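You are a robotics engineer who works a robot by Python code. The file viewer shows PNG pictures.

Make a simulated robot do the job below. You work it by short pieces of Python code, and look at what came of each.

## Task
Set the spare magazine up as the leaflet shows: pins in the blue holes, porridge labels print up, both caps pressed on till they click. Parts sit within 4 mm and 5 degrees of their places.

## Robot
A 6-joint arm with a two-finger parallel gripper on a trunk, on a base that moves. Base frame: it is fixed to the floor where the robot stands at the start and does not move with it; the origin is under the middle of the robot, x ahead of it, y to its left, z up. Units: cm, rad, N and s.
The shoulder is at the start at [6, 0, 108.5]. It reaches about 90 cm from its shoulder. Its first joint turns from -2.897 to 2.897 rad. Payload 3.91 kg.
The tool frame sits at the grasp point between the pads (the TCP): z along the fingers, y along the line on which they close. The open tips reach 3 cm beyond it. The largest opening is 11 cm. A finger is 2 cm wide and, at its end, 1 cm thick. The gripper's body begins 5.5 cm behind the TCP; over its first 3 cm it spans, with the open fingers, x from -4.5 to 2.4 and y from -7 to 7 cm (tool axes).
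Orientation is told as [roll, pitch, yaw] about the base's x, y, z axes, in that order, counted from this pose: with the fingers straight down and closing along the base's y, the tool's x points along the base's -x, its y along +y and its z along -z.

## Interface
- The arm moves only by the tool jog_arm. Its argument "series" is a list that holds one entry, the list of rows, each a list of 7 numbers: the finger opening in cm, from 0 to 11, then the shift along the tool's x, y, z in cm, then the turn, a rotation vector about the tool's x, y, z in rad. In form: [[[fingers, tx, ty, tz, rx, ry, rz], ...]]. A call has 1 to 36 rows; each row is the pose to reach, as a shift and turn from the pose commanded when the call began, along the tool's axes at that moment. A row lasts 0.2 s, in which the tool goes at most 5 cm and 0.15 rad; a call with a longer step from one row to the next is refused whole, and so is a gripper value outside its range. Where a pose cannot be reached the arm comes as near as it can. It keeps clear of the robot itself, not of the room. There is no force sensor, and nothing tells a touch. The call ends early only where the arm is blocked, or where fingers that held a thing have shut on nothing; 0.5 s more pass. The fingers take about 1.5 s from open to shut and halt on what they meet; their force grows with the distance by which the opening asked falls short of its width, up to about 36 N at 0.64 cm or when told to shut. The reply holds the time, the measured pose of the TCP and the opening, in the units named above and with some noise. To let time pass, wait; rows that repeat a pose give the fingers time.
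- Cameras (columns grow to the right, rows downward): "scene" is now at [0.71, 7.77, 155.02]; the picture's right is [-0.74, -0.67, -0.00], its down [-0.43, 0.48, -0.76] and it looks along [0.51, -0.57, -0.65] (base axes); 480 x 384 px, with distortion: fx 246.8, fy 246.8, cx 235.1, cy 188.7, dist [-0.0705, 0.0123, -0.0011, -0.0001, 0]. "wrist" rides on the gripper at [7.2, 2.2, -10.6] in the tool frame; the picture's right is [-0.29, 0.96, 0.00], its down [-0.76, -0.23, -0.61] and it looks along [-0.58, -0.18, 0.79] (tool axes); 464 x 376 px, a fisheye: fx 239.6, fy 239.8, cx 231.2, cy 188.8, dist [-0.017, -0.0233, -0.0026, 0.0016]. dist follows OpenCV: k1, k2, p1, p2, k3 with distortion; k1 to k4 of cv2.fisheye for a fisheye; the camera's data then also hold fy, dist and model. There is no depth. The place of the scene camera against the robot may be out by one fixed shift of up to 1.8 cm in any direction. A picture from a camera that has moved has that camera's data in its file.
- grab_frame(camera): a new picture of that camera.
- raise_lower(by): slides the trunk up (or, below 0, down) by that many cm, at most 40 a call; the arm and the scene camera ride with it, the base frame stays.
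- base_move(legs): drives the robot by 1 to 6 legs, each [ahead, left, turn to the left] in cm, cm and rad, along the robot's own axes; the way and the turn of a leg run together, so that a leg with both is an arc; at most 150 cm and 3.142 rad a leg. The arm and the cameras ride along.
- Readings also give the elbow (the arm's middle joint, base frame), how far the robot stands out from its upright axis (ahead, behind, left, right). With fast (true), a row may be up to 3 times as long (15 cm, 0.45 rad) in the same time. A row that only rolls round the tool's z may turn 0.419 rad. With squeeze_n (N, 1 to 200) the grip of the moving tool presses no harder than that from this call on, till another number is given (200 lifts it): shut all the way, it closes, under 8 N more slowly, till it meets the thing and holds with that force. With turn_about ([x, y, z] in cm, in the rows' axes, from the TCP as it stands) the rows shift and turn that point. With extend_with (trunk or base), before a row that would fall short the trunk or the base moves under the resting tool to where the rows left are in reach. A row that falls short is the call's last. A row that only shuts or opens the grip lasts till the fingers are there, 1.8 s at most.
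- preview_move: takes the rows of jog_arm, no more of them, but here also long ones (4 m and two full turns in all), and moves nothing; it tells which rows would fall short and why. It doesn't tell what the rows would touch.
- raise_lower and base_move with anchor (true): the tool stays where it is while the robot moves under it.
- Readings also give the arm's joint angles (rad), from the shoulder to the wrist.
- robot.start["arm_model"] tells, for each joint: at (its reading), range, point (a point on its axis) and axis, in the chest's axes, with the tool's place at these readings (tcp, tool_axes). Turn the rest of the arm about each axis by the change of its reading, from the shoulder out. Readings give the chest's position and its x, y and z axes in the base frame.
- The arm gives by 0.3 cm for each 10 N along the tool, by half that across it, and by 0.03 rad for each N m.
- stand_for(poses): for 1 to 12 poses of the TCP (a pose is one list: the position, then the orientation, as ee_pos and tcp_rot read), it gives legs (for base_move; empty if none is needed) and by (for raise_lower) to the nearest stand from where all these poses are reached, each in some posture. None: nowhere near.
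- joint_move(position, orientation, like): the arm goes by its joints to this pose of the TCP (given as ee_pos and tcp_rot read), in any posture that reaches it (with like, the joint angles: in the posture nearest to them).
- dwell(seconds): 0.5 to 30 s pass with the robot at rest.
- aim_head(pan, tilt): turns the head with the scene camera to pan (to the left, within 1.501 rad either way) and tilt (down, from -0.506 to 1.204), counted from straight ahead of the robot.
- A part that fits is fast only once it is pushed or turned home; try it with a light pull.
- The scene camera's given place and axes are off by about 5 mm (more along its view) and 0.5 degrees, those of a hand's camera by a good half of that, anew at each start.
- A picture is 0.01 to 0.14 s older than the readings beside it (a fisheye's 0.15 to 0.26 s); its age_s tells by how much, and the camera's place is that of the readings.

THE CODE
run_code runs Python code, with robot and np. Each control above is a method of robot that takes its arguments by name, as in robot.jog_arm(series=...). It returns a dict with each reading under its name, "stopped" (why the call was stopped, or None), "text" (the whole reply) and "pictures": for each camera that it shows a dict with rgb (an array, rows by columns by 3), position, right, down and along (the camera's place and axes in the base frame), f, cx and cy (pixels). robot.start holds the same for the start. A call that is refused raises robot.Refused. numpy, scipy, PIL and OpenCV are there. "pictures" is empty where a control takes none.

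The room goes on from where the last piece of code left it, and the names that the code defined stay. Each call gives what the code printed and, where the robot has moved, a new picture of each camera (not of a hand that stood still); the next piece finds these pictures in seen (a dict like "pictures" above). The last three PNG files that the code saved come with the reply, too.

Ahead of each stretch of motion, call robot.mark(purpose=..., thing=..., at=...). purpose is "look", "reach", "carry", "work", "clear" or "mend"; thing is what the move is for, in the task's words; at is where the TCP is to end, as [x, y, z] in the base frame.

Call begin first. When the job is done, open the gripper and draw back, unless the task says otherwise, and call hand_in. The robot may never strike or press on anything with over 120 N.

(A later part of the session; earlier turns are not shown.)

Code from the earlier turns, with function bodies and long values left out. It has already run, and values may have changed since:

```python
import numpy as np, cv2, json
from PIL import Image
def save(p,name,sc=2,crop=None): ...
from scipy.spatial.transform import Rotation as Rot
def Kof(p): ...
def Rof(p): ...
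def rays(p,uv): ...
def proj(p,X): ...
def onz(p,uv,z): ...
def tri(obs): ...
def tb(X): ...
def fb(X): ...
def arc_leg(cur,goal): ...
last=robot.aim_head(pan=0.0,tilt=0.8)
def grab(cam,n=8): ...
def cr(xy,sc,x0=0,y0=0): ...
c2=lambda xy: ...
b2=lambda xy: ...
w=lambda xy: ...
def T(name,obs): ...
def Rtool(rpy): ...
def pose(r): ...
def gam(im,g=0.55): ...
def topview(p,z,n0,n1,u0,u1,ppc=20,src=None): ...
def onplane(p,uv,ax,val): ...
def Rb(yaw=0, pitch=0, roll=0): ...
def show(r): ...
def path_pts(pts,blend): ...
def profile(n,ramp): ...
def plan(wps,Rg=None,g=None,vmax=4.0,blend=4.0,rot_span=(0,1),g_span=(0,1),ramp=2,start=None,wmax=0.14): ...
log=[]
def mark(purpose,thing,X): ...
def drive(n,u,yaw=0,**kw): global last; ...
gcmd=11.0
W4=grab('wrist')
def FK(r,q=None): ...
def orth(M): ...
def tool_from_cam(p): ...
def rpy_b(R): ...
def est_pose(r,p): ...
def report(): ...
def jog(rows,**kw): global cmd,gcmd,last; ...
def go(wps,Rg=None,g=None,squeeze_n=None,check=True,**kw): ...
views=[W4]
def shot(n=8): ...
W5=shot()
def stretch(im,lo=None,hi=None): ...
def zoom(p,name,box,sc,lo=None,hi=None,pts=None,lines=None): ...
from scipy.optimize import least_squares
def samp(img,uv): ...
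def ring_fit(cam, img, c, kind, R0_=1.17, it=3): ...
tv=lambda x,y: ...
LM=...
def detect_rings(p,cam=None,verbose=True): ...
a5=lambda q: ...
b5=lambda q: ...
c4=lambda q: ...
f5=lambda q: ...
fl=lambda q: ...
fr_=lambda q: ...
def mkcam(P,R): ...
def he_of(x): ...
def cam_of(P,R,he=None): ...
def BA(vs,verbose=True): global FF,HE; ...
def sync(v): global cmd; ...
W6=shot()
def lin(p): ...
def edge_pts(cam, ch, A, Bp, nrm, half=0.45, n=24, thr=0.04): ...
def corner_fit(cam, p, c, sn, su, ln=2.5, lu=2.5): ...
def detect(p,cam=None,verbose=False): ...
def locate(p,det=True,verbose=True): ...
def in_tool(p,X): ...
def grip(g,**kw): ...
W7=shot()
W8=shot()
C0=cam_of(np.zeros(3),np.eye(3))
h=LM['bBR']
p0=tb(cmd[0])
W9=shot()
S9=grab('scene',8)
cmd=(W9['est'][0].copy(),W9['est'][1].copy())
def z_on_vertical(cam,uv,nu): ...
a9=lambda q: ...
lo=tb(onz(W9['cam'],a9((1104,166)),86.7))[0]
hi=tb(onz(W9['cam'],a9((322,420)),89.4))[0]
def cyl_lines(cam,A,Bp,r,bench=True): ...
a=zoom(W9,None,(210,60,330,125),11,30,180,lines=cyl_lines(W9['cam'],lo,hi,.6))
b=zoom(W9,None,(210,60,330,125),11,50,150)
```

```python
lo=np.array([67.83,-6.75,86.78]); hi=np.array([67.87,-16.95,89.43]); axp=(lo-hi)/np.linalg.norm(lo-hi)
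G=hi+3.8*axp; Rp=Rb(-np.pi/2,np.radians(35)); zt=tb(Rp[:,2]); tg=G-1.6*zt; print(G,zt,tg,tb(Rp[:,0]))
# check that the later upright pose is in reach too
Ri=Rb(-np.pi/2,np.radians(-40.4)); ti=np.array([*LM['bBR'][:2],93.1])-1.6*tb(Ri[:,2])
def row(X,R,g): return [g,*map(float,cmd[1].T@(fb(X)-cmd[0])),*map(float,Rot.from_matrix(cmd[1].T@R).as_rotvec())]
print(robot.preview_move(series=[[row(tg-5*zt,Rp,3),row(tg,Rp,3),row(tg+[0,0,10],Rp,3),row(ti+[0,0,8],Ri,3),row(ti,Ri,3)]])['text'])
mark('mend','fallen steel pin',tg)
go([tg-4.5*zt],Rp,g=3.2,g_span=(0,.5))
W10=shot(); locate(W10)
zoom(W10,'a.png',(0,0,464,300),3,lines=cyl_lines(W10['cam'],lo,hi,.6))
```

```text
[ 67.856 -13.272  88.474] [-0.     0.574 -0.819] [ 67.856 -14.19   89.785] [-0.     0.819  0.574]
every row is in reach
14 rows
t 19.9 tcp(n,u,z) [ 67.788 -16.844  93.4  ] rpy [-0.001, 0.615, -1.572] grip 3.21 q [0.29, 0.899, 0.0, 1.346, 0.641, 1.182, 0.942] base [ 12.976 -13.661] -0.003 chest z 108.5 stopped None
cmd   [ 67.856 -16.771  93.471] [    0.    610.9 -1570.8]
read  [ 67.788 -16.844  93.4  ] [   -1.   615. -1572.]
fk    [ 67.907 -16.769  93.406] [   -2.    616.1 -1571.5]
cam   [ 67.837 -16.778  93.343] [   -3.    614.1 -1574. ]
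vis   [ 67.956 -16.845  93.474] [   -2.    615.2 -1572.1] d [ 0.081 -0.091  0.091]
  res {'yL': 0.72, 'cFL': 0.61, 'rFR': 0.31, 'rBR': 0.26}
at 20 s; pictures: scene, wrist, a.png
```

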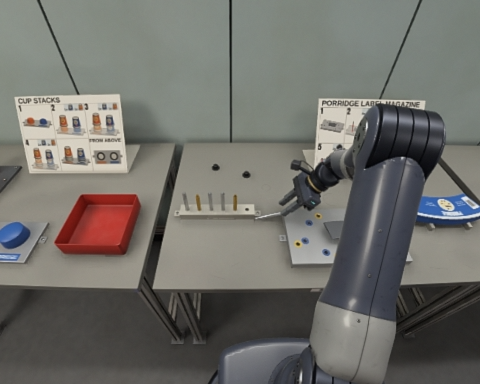

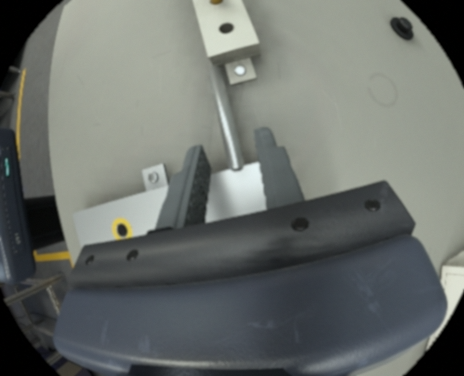

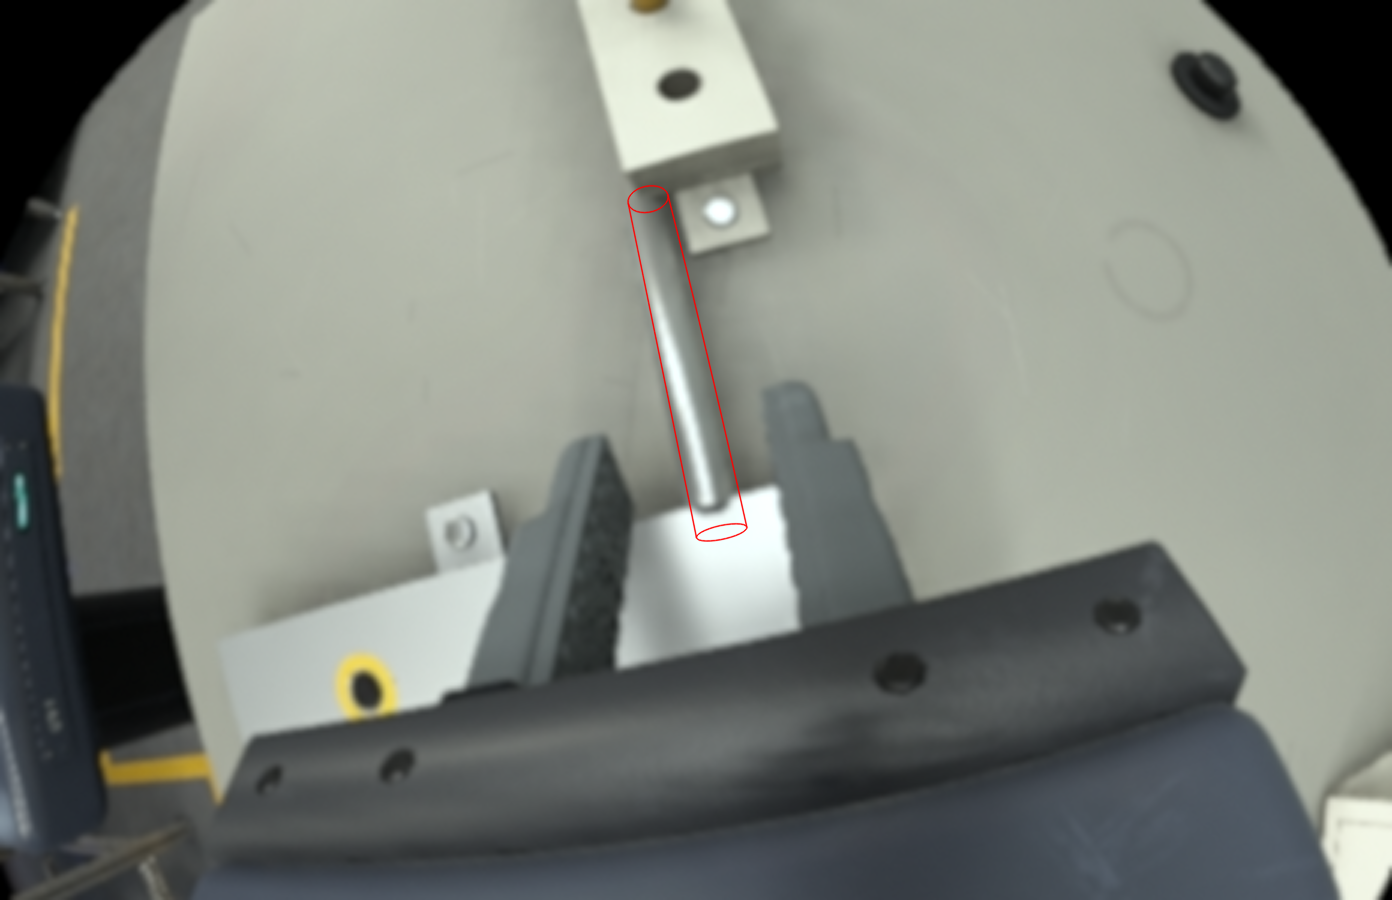

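```python
def hole_fit(p,k,R0_=0.66,cam=None):
    cam=p['cam'] if cam is None else cam; ch=p['f32'].mean(2); c=LM[k].copy(); an=np.linspace(0,2*np.pi,48,endpoint=False); rr=np.arange(0.25,1.1,0.01)
    for it in range(3):
        X=c+np.stack([np.cos(an)[:,None]*rr,np.sin(an)[:,None]*rr,0*an[:,None]*rr],-1)
        v=samp(ch,proj(cam,fb(X.reshape(-1,3))).reshape(len(an),len(rr),2)); j=np.gradient(v,axis=1).argmax(1); pts=X[np.arange(len(an)),j][:,:2]
        f=least_squares(lambda x:np.linalg.norm(pts-x[:2],axis=1)-x[2],[c[0],c[1],R0_],loss='soft_l1',f_scale=.02); c[:2]=f.x[:2]
    rms=np.sqrt(np.mean(f.fun**2)); print(k,c,round(f.x[2],3),round(rms,3))
    if rms<.035: p['obs'][k]=(proj(cam,fb(c))[0],.15)
hole_fit(W9,'h6'); hole_fit(W10,'h6')
W10['obs']['scr']=(w((720,211)),.6); W9['obs']['scr']=(a9((1064,315)),.6)
BA([W4,W5,W6,W8,W9,W10])
S10=grab('scene',8)
a=zoom(W10,None,(190,40,275,190),8,lines=cyl_lines(W10['cam'],lo,hi,.6)); b=zoom(W10,None,(190,40,275,190),8,60,200)
Image.fromarray(np.hstack([a,b])).save('a.png'); zoom(S10,'b.png',(235,190,315,240),14)
```

```text
h6 [69.8   -4.1   88.612] 0.593 0.008
h6 [69.779 -4.142 88.612] 0.599 0.01
HE [-0.258 -0.075  0.019] [ 1.389 -2.671  0.045] sd [0.048 0.026 0.088] [1.285 1.518 1.813] cost 16.1 143
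{'tip': array([0.96 , 0.104, 3.   ]), 'far': array([-0.96 ,  0.104,  3.   ]), 'step': array([ 1.016,  1.483, -0.   ])} finger res [[0.0, -0.1], [0.1, -0.0], [-0.0, 0.4], [-0.6, 0.2], [-0.2, 0.1], [0.4, 0.2], [0.0, 0.0], [0.2, 1.6], [0.6, -0.4], [-0.2, 0.0]]
[ 59.18  -31.748 104.865] [-4.314 -1.943  5.948] d [ 0.015 -0.026 -0.042] [ 0.278 -0.162  0.045] rms 0.11
[ 69.981  -3.43  102.146] [ 0.672  0.134 -3.136] d [ 0.037  0.005 -0.021] [ 0.005 -0.238  0.18 ] rms 0.17
[69.775 -4.121 95.419] [-0.012  1.792 -4.162] d [-0.048  0.005 -0.016] [-0.193 -0.016  0.47 ] rms 0.18
[69.79  -4.093 99.939] [-1.19   3.466 -4.185] d [-0.036 -0.02   0.04 ] [-0.172  0.031 -0.172] rms 0.06
[ 67.878 -16.357 101.932] [ 5.165  0.916 -2.947] d [-0.021  0.073  0.023] [-0.246  0.4   -0.564] rms 0.08
[ 67.906 -16.801  93.399] [   -1.91    615.191 -1572.607] d [ 0.054 -0.03   0.015] [ 0.063 -0.102 -0.157] rms 0.19
bBL [ 64.032 -23.926  88.623]; bBR [ 64.054 -44.378  88.622]; bFL [ 53.27  -26.746  88.622]; bFR [ 53.29  -41.56   88.622]; bL [ 57.311 -21.261  88.621]; bR [ 57.345 -47.032  88.622]; cBL [ 69.742 -16.144  88.621]; cBR [ 69.77  -52.122  88.622]; cFL [ 49.835 -16.128  88.622]; cFR [ 49.871 -52.083  88.622]; h1 [69.714 15.926 88.634]; h2 [69.7   11.926 88.63 ]; h3 [69.722  7.922 88.631]; h4 [69.724  3.911 88.63 ]; h5 [69.733 -0.125 88.631]; h6 [69.746 -4.112 88.63 ]; rBL [71.938 18.519 88.631]; rBR [71.93  -6.604 88.632]; rFL [67.539 18.504 88.631]; rFR [67.56  -6.594 88.626]; scr [69.689 -7.807 86.705]; t1 [69.732 15.906 96.763]; t2 [69.707 11.936 95.85 ]; t3 [69.744  7.929 96.763]; t4 [69.746  3.91  96.763]; t5 [69.716 -0.114 95.85 ]; t6 [69.776 -4.122 96.764]; yBL [ 66.852 -27.675  88.622]; yBR [ 66.909 -40.617  88.622]; yFL [ 51.911 -29.984  88.622]; yFR [ 51.916 -38.32   88.622]; yL [ 56.264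 -18.885  88.622]; yR [ 56.299 -49.413  88.622];
at 20 s; pictures: a.png, b.png
```

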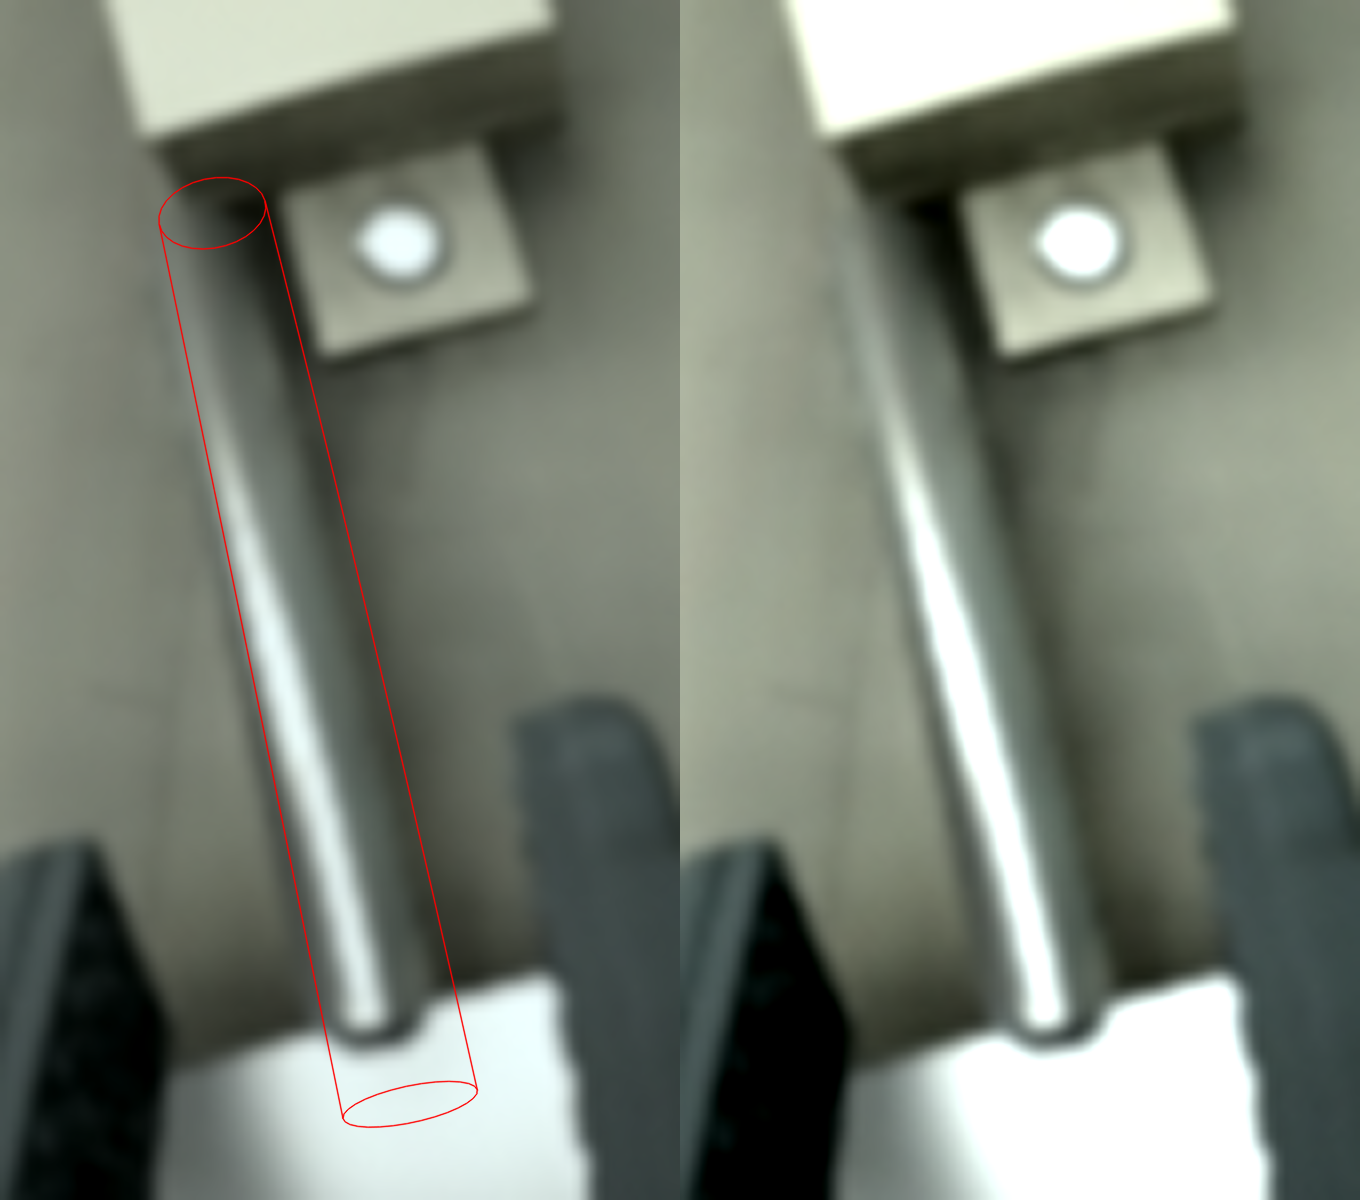

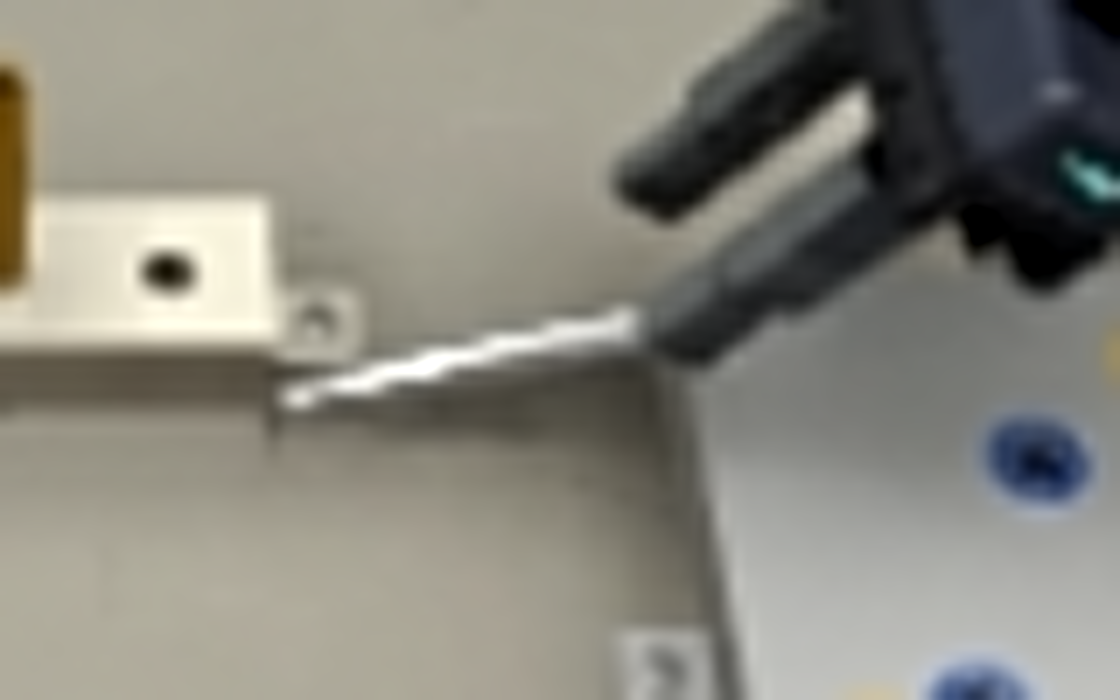

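```python
z10=lambda q:cr(q,8,190,40)
print(tb(onz(W10['cam'],z10((368,975)),89.15)),tb(onz(W10['cam'],z10((222,300)),87.15)),tb(onz(W10['cam'],z10((383,1066)),89.36)))
lo=np.array([67.76,-6.73,86.73]); hi=np.array([67.72,-16.6,89.36]); axp=(lo-hi)/np.linalg.norm(lo-hi)
G=hi+3.7*axp; tg=G-1.6*zt; print(G,tg)
sync(W10); mark('mend','fallen steel pin',tg)
go([tg],g=2.4,vmax=2)
W11=shot(); locate(W11); hole_fit(W11,'h6'); locate(W11)
a=zoom(W11,None,(180,40,285,215),7,lines=cyl_lines(W11['cam'],lo,hi,.6)); b=zoom(W11,None,(180,40,285,215),7,60,200)
Image.fromarray(np.hstack([a,b])).save('a.png'); print(in_tool(W11,[hi,G,lo]))
```

```text
[[ 67.746 -15.736  89.15 ]] [[67.735 -8.047 87.15 ]] [[ 67.711 -16.565  89.36 ]]
[ 67.734 -13.025  88.407] [ 67.734 -13.943  89.718]
4 rows
t 21.0 tcp(n,u,z) [ 67.531 -14.021  89.77 ] rpy [-0.003, 0.616, -1.571] grip 2.5 q [0.237, 0.953, 0.0, 1.382, 0.686, 1.086, 0.916] base [ 12.976 -13.661] -0.003 chest z 108.5 stopped None
cmd   [ 67.734 -13.943  89.718] [    0.    610.9 -1570.8]
read  [ 67.531 -14.021  89.77 ] [   -3.   616. -1571.]
fk    [ 67.757 -13.968  89.822] [   -2.2   614.9 -1571.4]
cam   [ 67.64  -14.02   89.715] [   -3.8   614.1 -1570.4]
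vis   [ 67.629 -14.015  89.771] [   -3.1   614.9 -1571.5] d [-0.017 -0.005  0.002]
  res {'cFL': 0.17, 'rFR': 0.16, 'rBR': 0.21}
h6 [69.746 -4.115 88.63 ] 0.621 0.007
vis   [ 67.63  -14.014  89.773] [   -3.1   615.  -1571.5] d [-0.016 -0.004  0.004]
  res {'cFL': 0.17, 'rFR': 0.15, 'rBR': 0.22, 'h6': 0.01}
[[-2.35   0.088 -1.154]
 [ 0.02   0.109  1.686]
 [ 4.194  0.146  6.688]]
at 21 s; pictures: scene, wrist, a.png
```

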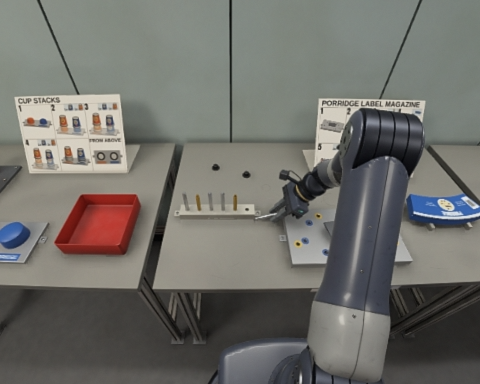

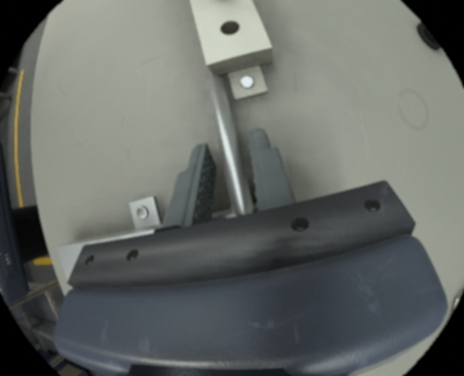

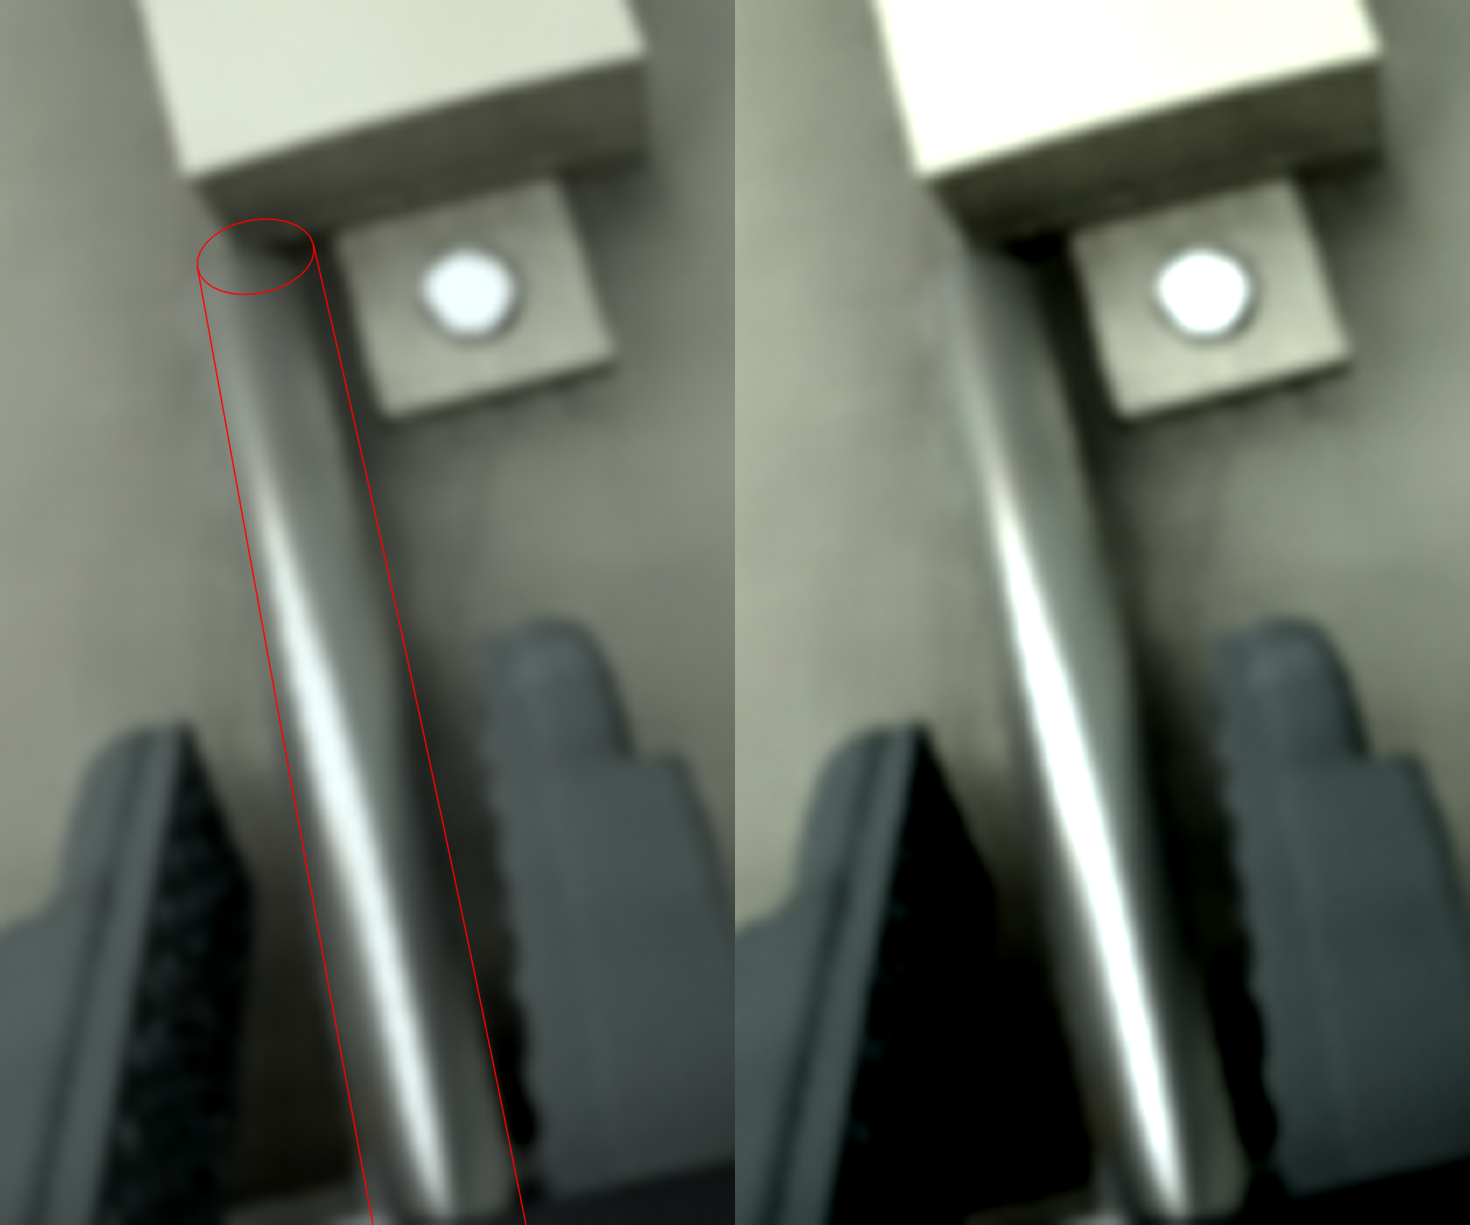

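```python
sync(W11)
grip(0)
W12=shot(); locate(W12); hole_fit(W12,'h6'); locate(W12)
C0=cam_of(np.zeros(3),np.eye(3))
pin_t=in_tool(W12,[hi,lo]); print(pin_t); pin_t[:,1]=0
a=zoom(W12,None,(180,40,285,215),7,lines=cyl_lines(C0,*pin_t,.6,bench=False)); b=zoom(W12,None,(180,40,285,215),7,60,200)
Image.fromarray(np.hstack([a,b])).save('a.png')
```

```text
t 21.8 tcp(n,u,z) [ 67.53  -13.833  89.71 ] rpy [-0.003, 0.616, -1.571] grip 1.11 q [0.236, 0.955, 0.0, 1.382, 0.686, 1.086, 0.916] base [ 12.976 -13.661] -0.003 chest z 108.5 stopped None
cmd   [ 67.63  -14.014  89.773] [    0.    610.9 -1570.8]
read  [ 67.53  -13.833  89.71 ] [   -3.   616. -1571.]
fk    [ 67.726 -13.908  89.728] [   -4.6   615.4 -1571.8]
cam   [ 67.559 -13.912  89.807] [   -4.9   614.2 -1573.8]
vis   [ 67.623 -13.937  89.698] [   -4.1   615.2 -1572.5] d [-0.006 -0.055 -0.05 ]
  res {'cFL': 0.12, 'rFR': 0.16, 'rBR': 0.2}
h6 [69.743 -4.116 88.63 ] 0.623 0.007
vis   [ 67.626 -13.938  89.702] [   -4.1   615.2 -1572.5] d [-0.004 -0.057 -0.046]
  res {'cFL': 0.12, 'rFR': 0.16, 'rBR': 0.21, 'h6': 0.01}
[[-2.372  0.093 -1.257]
 [ 4.171  0.149  6.586]]
at 22 s; pictures: scene, wrist, a.png
```

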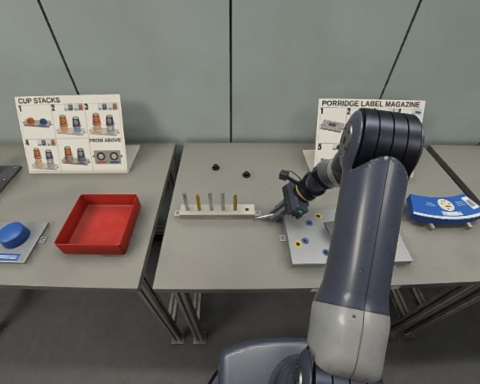

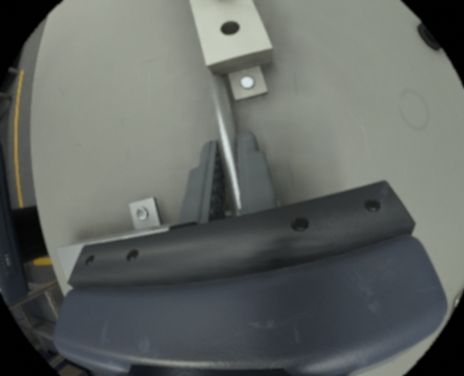

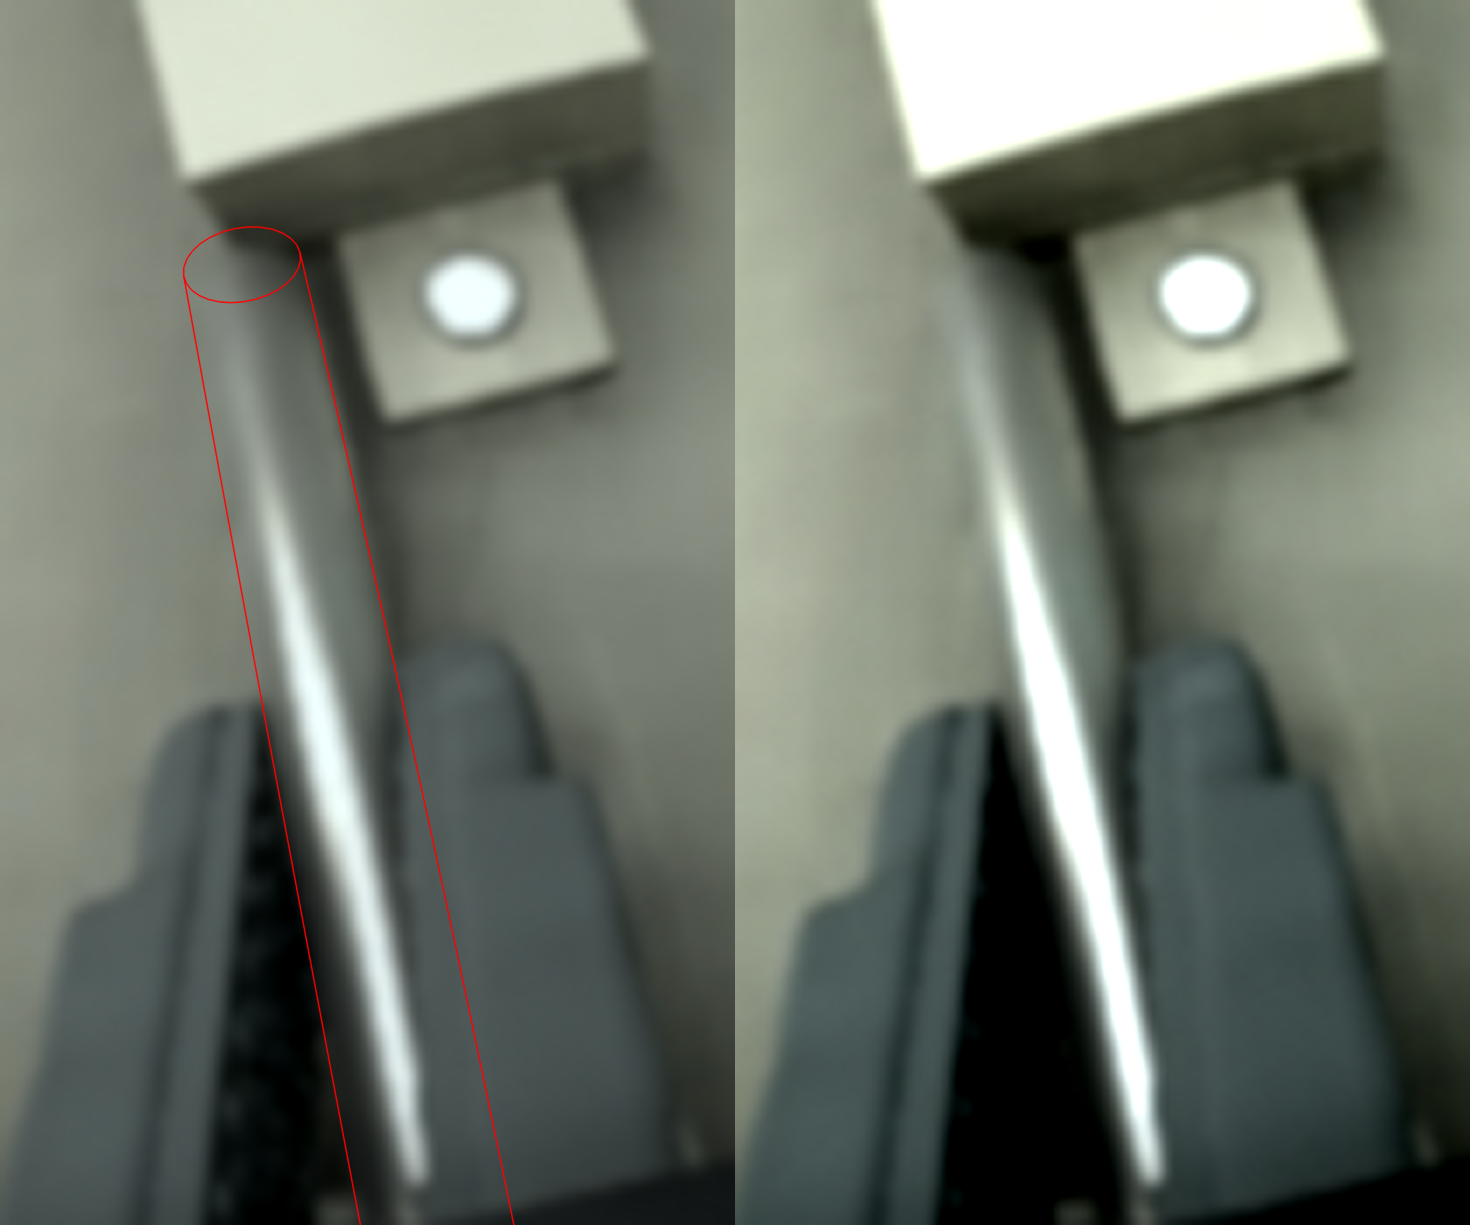

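```python
def jog(rows,**kw):
    global last,gcmd,cmd
    last=robot.jog_arm(series=[rows],**kw); gcmd=rows[-1][0]; show(last); log.append({k:v for k,v in last.items() if k!='pictures'})
    cmd=(cmd[0]+cmd[1]@np.array(rows[-1][1:4]),cmd[1]@Rot.from_rotvec(rows[-1][4:7]).as_matrix())
    if last['stopped']:
        print(last['text']); a,b=pose(last),FK(last); cmd=((a[0]+b[0])/2,orth(a[1]+b[1])); raise Exception('stopped')
ax_t=(pin_t[1]-pin_t[0])/np.linalg.norm(pin_t[1]-pin_t[0]); ang=np.arctan2(ax_t[0],ax_t[2]); print(np.degrees(ang))
Ri=Rb(-np.pi/2,-ang); foot=np.array([*LM['bBR'][:2],89.9]); ti=foot-tb(Ri@pin_t[1]); print(ti)
p0=tb(cmd[0]); wps=[p0+[0,-2.0,10],ti+[0,0,4],ti]
kw=dict(vmax=2.8,blend=[5,(5,3)],rot_span=(0.1,0.88),ramp=3)
rows=plan(wps,Ri,start=cmd,**kw)
print(np.array([tb(cmd[0]+cmd[1]@(np.array(r[1:4])+Rot.from_rotvec(r[4:]).apply(pin_t[1]))) for r in rows]).round(1).tolist())
mark('carry','steel pin',ti-[0,0,3.3])
go(wps,Ri,**kw)
W13=shot(); locate(W13); S13=grab('scene',8)
a=zoom(W13,None,(180,30,285,205),7,lines=cyl_lines(C0,*pin_t,.6,bench=False)); b=zoom(W13,None,(180,30,285,205),7)
Image.fromarray(np.hstack([a,b])).save('a.png')
print(tb(W13['est'][0]+pin_t@W13['est'][1].T),LM['bBR'])
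```

```text
39.831630994730006
[ 64.054 -43.362  97.63 ]
[[67.6, -7.0, 87.5], [67.6, -7.2, 88.8], [67.6, -7.7, 90.8], [67.6, -8.8, 92.6], [67.4, -10.9, 94.1], [67.2, -14.0, 94.5], [66.8, -17.5, 94.2], [66.4, -21.0, 93.8], [66.1, -24.5, 93.5], [65.7, -28.2, 93.4], [65.4, -31.8, 93.3], [65.0, -35.5, 93.4], [64.6, -39.2, 93.5], [64.3, -42.7, 93.3], [64.1, -44.2, 92.0], [64.1, -44.4, 90.6], [64.1, -44.4, 89.9]]
17 rows
t 25.6 tcp(n,u,z) [ 64.005 -43.416  97.63 ] rpy [0.003, -0.694, -1.574] grip 1.11 q [0.344, 0.778, 0.0, 1.459, -0.908, 0.867, 1.826] base [ 12.976 -13.661] -0.003 chest z 108.49 stopped None
cmd   [ 64.054 -43.362  97.63 ] [   -0.   -695.2 -1570.8]
read  [ 64.005 -43.416  97.63 ] [    3.  -694. -1574.]
fk    [ 64.134 -43.42   97.602] [    2.9  -693.9 -1573.4]
cam   [ 64.176 -43.363  97.517] [   -2.1  -695.3 -1570.3]
vis   [ 64.112 -43.408  97.786] [    1.5  -694.6 -1572.9] d [ 0.003 -0.011  0.203]
  res {'bBR': 0.21, 'bR': 0.09, 'bFR': 0.05, 'yFR': 0.2, 'cBR': 0.25}
[[ 64.108 -44.425 100.27 ]
 [ 64.12  -44.419  90.055]] [ 64.054 -44.378  88.622]
at 26 s; pictures: scene, wrist, a.png
```

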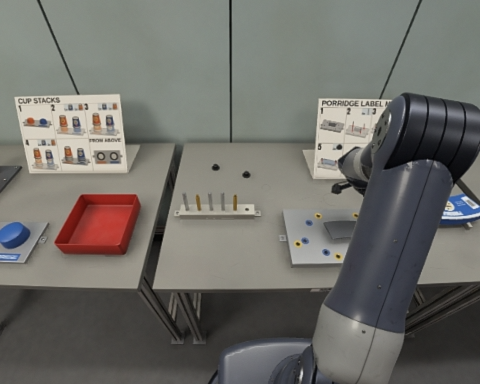

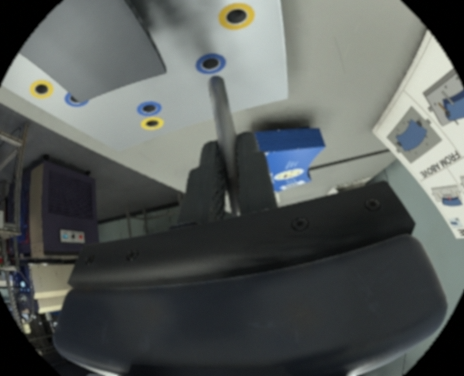

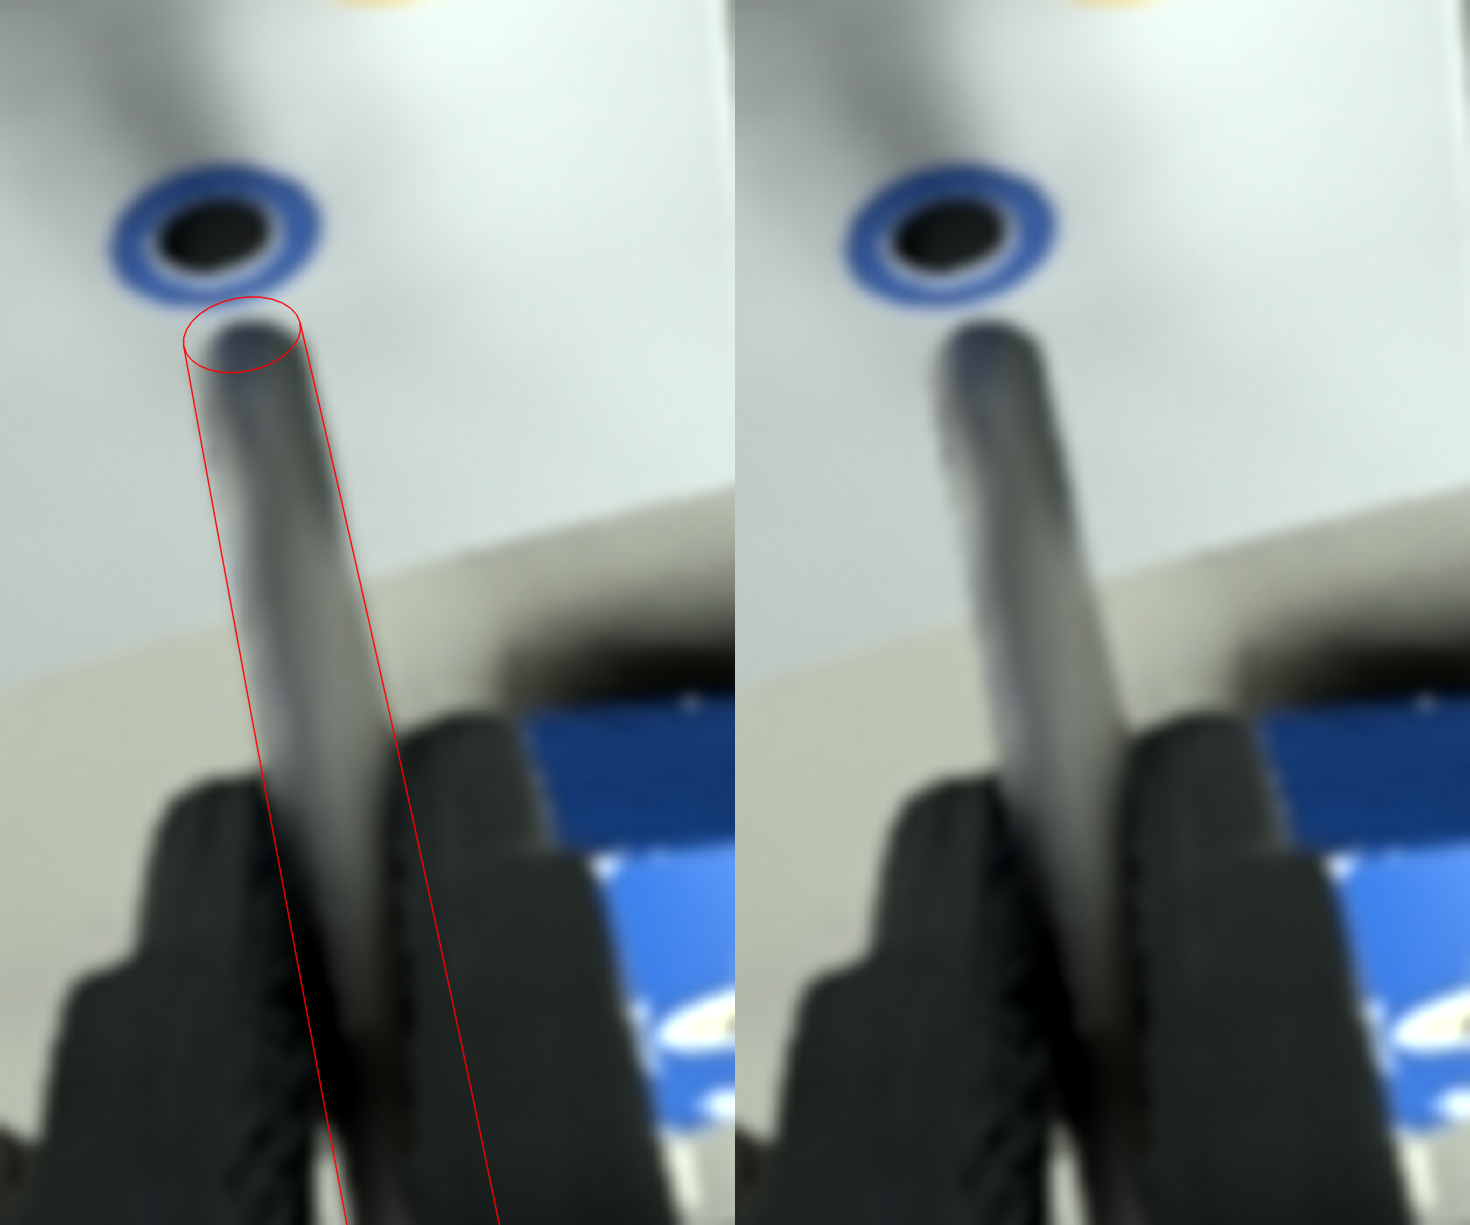

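```python
VS=[W4,W5,W6,W8,W9,W10,W11,W13]
BA(VS); C0=cam_of(np.zeros(3),np.eye(3)); print()
locate(W12)
dz=LM['bL'][2]-88.622; print(LM['rFR'],LM['cBL'])
pt=in_tool(W12,[hi+[0,LM['cBL'][1]+16.144,dz],lo+[0,LM['cBL'][1]+16.144,dz]]); pt[:,1]=[0,.05]; print(pt)
print(tb(W13['est'][0]+pt@W13['est'][1].T),LM['bBR'])
h=LM['bBR']
a=zoom(W13,None,(180,40,250,150),10,lines=cyl_lines(W13['cam'],h,h+[0,0,8],.6)); b=zoom(W13,None,(180,40,250,150),10,lines=cyl_lines(C0,*pt,.6,bench=False)+cyl_lines(C0,*pt,.42,bench=False)[3:])
Image.fromarray(np.hstack([a,b])).save('a.png'); save(W13,'b.png',3)
```

```text
HE [-0.282 -0.09   0.044] [ 0.415 -2.481 -0.013] sd [0.04  0.024 0.061] [1.209 1.395 1.43 ] cost 19.1 161
{'tip': array([0.951, 0.099, 3.003]), 'far': array([-0.951,  0.099,  3.003]), 'step': array([1.003, 1.476, 0.012])} finger res [[0.0, -0.1], [-0.0, -0.0], [-0.1, 0.2], [-0.5, 0.2], [-0.2, 0.0], [0.3, 0.2], [0.0, -0.0], [-0.0, 1.5], [0.6, -0.3], [-0.2, -0.0]]
[ 59.172 -31.77  104.825] [-4.18  -1.905  6.112] d [-0.002 -0.043 -0.083] [ 0.415 -0.185  0.209] rms 0.12
[ 69.977  -3.421 102.14 ] [ 0.698  0.129 -3.149] d [ 0.037  0.015 -0.027] [ 0.026 -0.254  0.167] rms 0.17
[69.769 -4.107 95.403] [-0.047  1.769 -4.174] d [-0.046  0.021 -0.032] [-0.235 -0.021  0.458] rms 0.19
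[69.786 -4.083 99.929] [-1.165  3.47  -4.195] d [-0.036 -0.01   0.03 ] [-0.147  0.024 -0.182] rms 0.05
[ 67.873 -16.361 101.912] [ 5.132  0.966 -2.947] d [-0.027  0.072  0.003] [-0.254  0.46  -0.564] rms 0.08
[ 67.923 -16.805  93.392] [   -1.8     615.221 -1572.341] d [ 0.068 -0.041  0.009] [ 0.051 -0.196  0.045] rms 0.19
[ 67.651 -14.015  89.765] [   -3.046   614.968 -1571.189] d [ 0.003 -0.014 -0.004] [-0.     0.032 -0.239] rms 0.06
[ 64.11  -43.392  97.705] [    1.378  -694.513 -1572.783] d [0.007 0.005 0.122] [-0.112 -0.024 -0.169] rms 0.06
bBL [ 64.048 -23.931  88.546]; bBR [ 64.066 -44.38   88.544]; bFL [ 53.277 -26.754  88.544]; bFR [ 53.301 -41.57   88.544]; bL [ 57.321 -21.266  88.544]; bR [ 57.351 -47.032  88.545]; cBL [ 69.765 -16.144  88.544]; cBR [ 69.779 -52.095  88.544]; cFL [ 49.834 -16.135  88.544]; cFR [ 49.886 -52.084  88.544]; h1 [69.742 15.976 88.572]; h2 [69.728 11.965 88.568]; h3 [69.748  7.952 88.569]; h4 [69.748  3.933 88.569]; h5 [69.755 -0.109 88.57 ]; h6 [69.767 -4.099 88.569]; rBL [71.97  18.576 88.569]; rBR [71.948 -6.589 88.571]; rFL [67.562 18.562 88.569]; rFR [67.581 -6.583 88.563]; scr [69.71  -7.796 86.637]; t1 [69.762 15.956 96.711]; t2 [69.736 11.974 95.798]; t3 [69.772  7.956 96.711]; t4 [69.772  3.928 96.711]; t5 [69.74  -0.102 95.797]; t6 [69.798 -4.115 96.712]; yBL [ 66.87  -27.682  88.544]; yBR [ 66.919 -40.624  88.544]; yFL [ 51.919 -29.995  88.544]; yFR [ 51.933 -38.344  88.544]; yL [ 56.273 -18.889  88.545]; yR [ 56.311 -49.416  88.544]; 
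vis   [ 67.649 -13.937  89.69 ] [   -4.    615.2 -1572.2] d [ 0.017 -0.066 -0.058]
  res {'cFL': 0.08, 'rFR': 0.01, 'rBR': 0.13, 'h6': 0.02}
[67.581 -6.583 88.563] [ 69.765 -16.144  88.544]
[[-2.41   0.    -1.204]
 [ 4.132  0.05   6.64 ]]
[[ 64.106 -44.473 100.172]
 [ 64.167 -44.467  89.958]] [ 64.066 -44.38   88.544]
at 26 s; pictures: a.png, b.png
```

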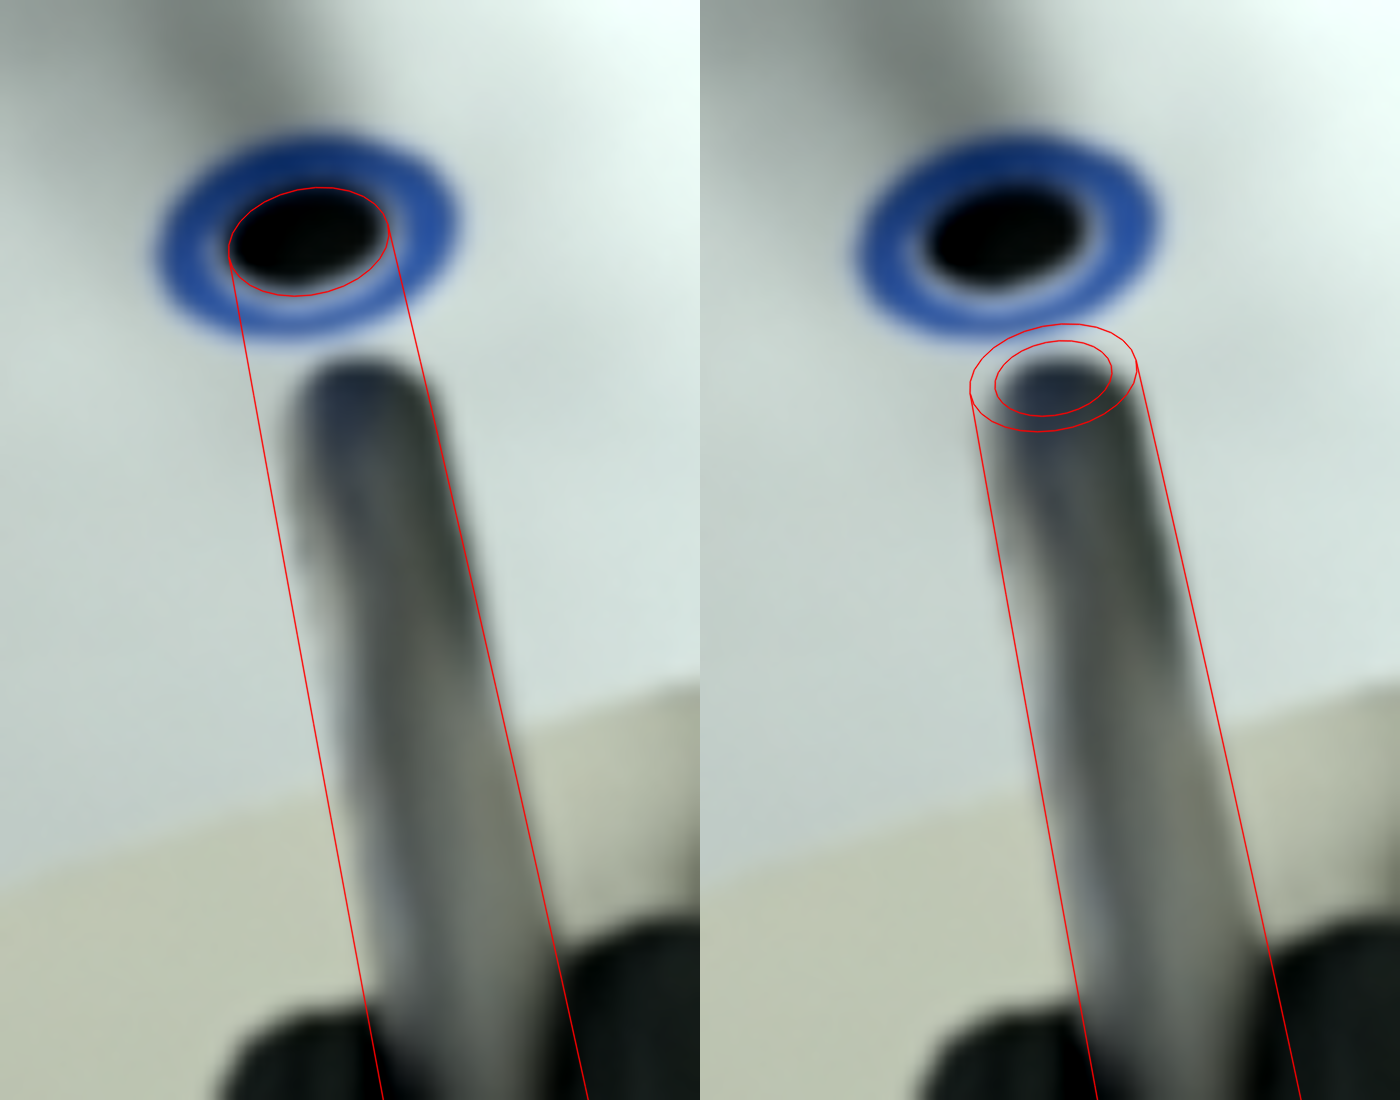

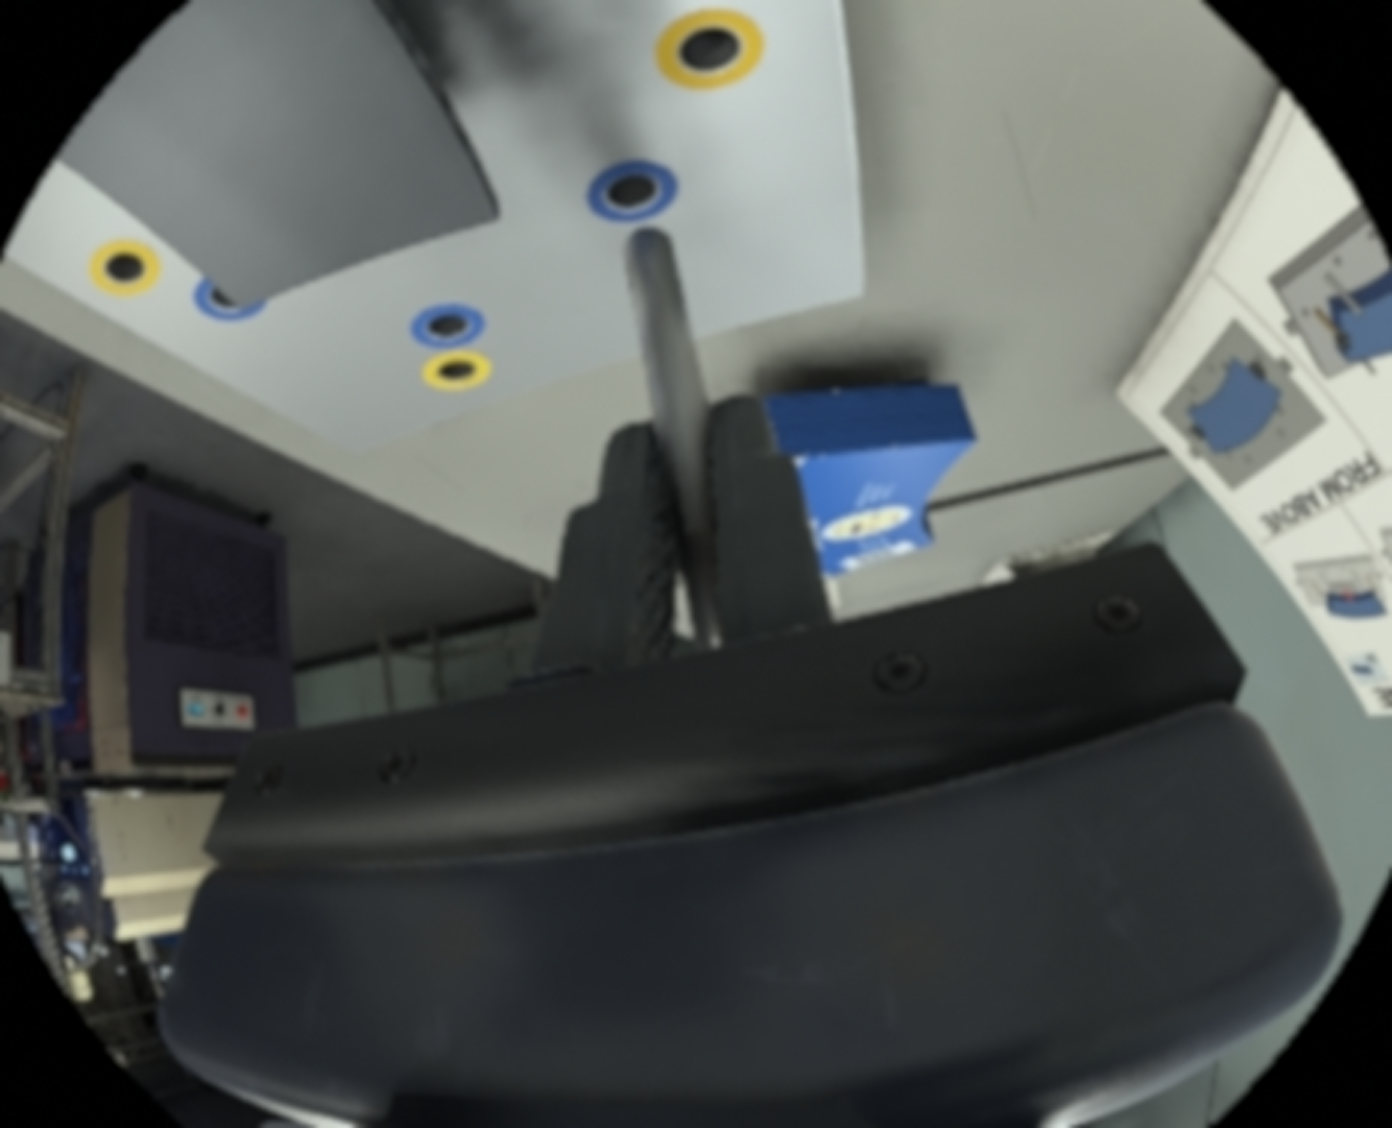

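```python
sync(W13); p0=tb(cmd[0])+[-.11,.07,0]
go([p0-[0,0,.7],p0-[0,0,2.3]],vmax=.7,blend=.3,ramp=1)
W14=shot(); locate(W14)
a=zoom(W14,None,(180,40,250,150),10,lines=cyl_lines(W14['cam'],h,h+[0,0,8],.6)); b=zoom(W14,None,(180,40,250,150),10)
Image.fromarray(np.hstack([a,b])).save('a.png')
```

```text
5 rows
t 26.8 tcp(n,u,z) [ 63.96  -43.205  95.16 ] rpy [0.005, -0.692, -1.574] grip 1.11 q [0.342, 0.82, 0.0, 1.473, -0.944, 0.834, 1.885] base [ 12.976 -13.661] -0.003 chest z 108.49 stopped None
cmd   [ 64.    -43.322  95.405] [   -0.   -695.2 -1570.8]
read  [ 63.96  -43.205  95.16 ] [    5.  -692. -1574.]
fk    [ 64.011 -43.232  95.222] [    2.8  -691.8 -1573.3]
cam   [ 64.147 -43.094  95.175] [    3.   -693.4 -1574.2]
vis   [ 64.02  -43.151  95.28 ] [    4.1  -692.5 -1574.5] d [-0.006  0.031  0.094]
  res {'bBR': 0.32, 'bR': 0.05, 'yBR': 0.51, 'yFR': 0.16, 'cBR': 0.2}
at 27 s; pictures: scene, wrist, a.png
```

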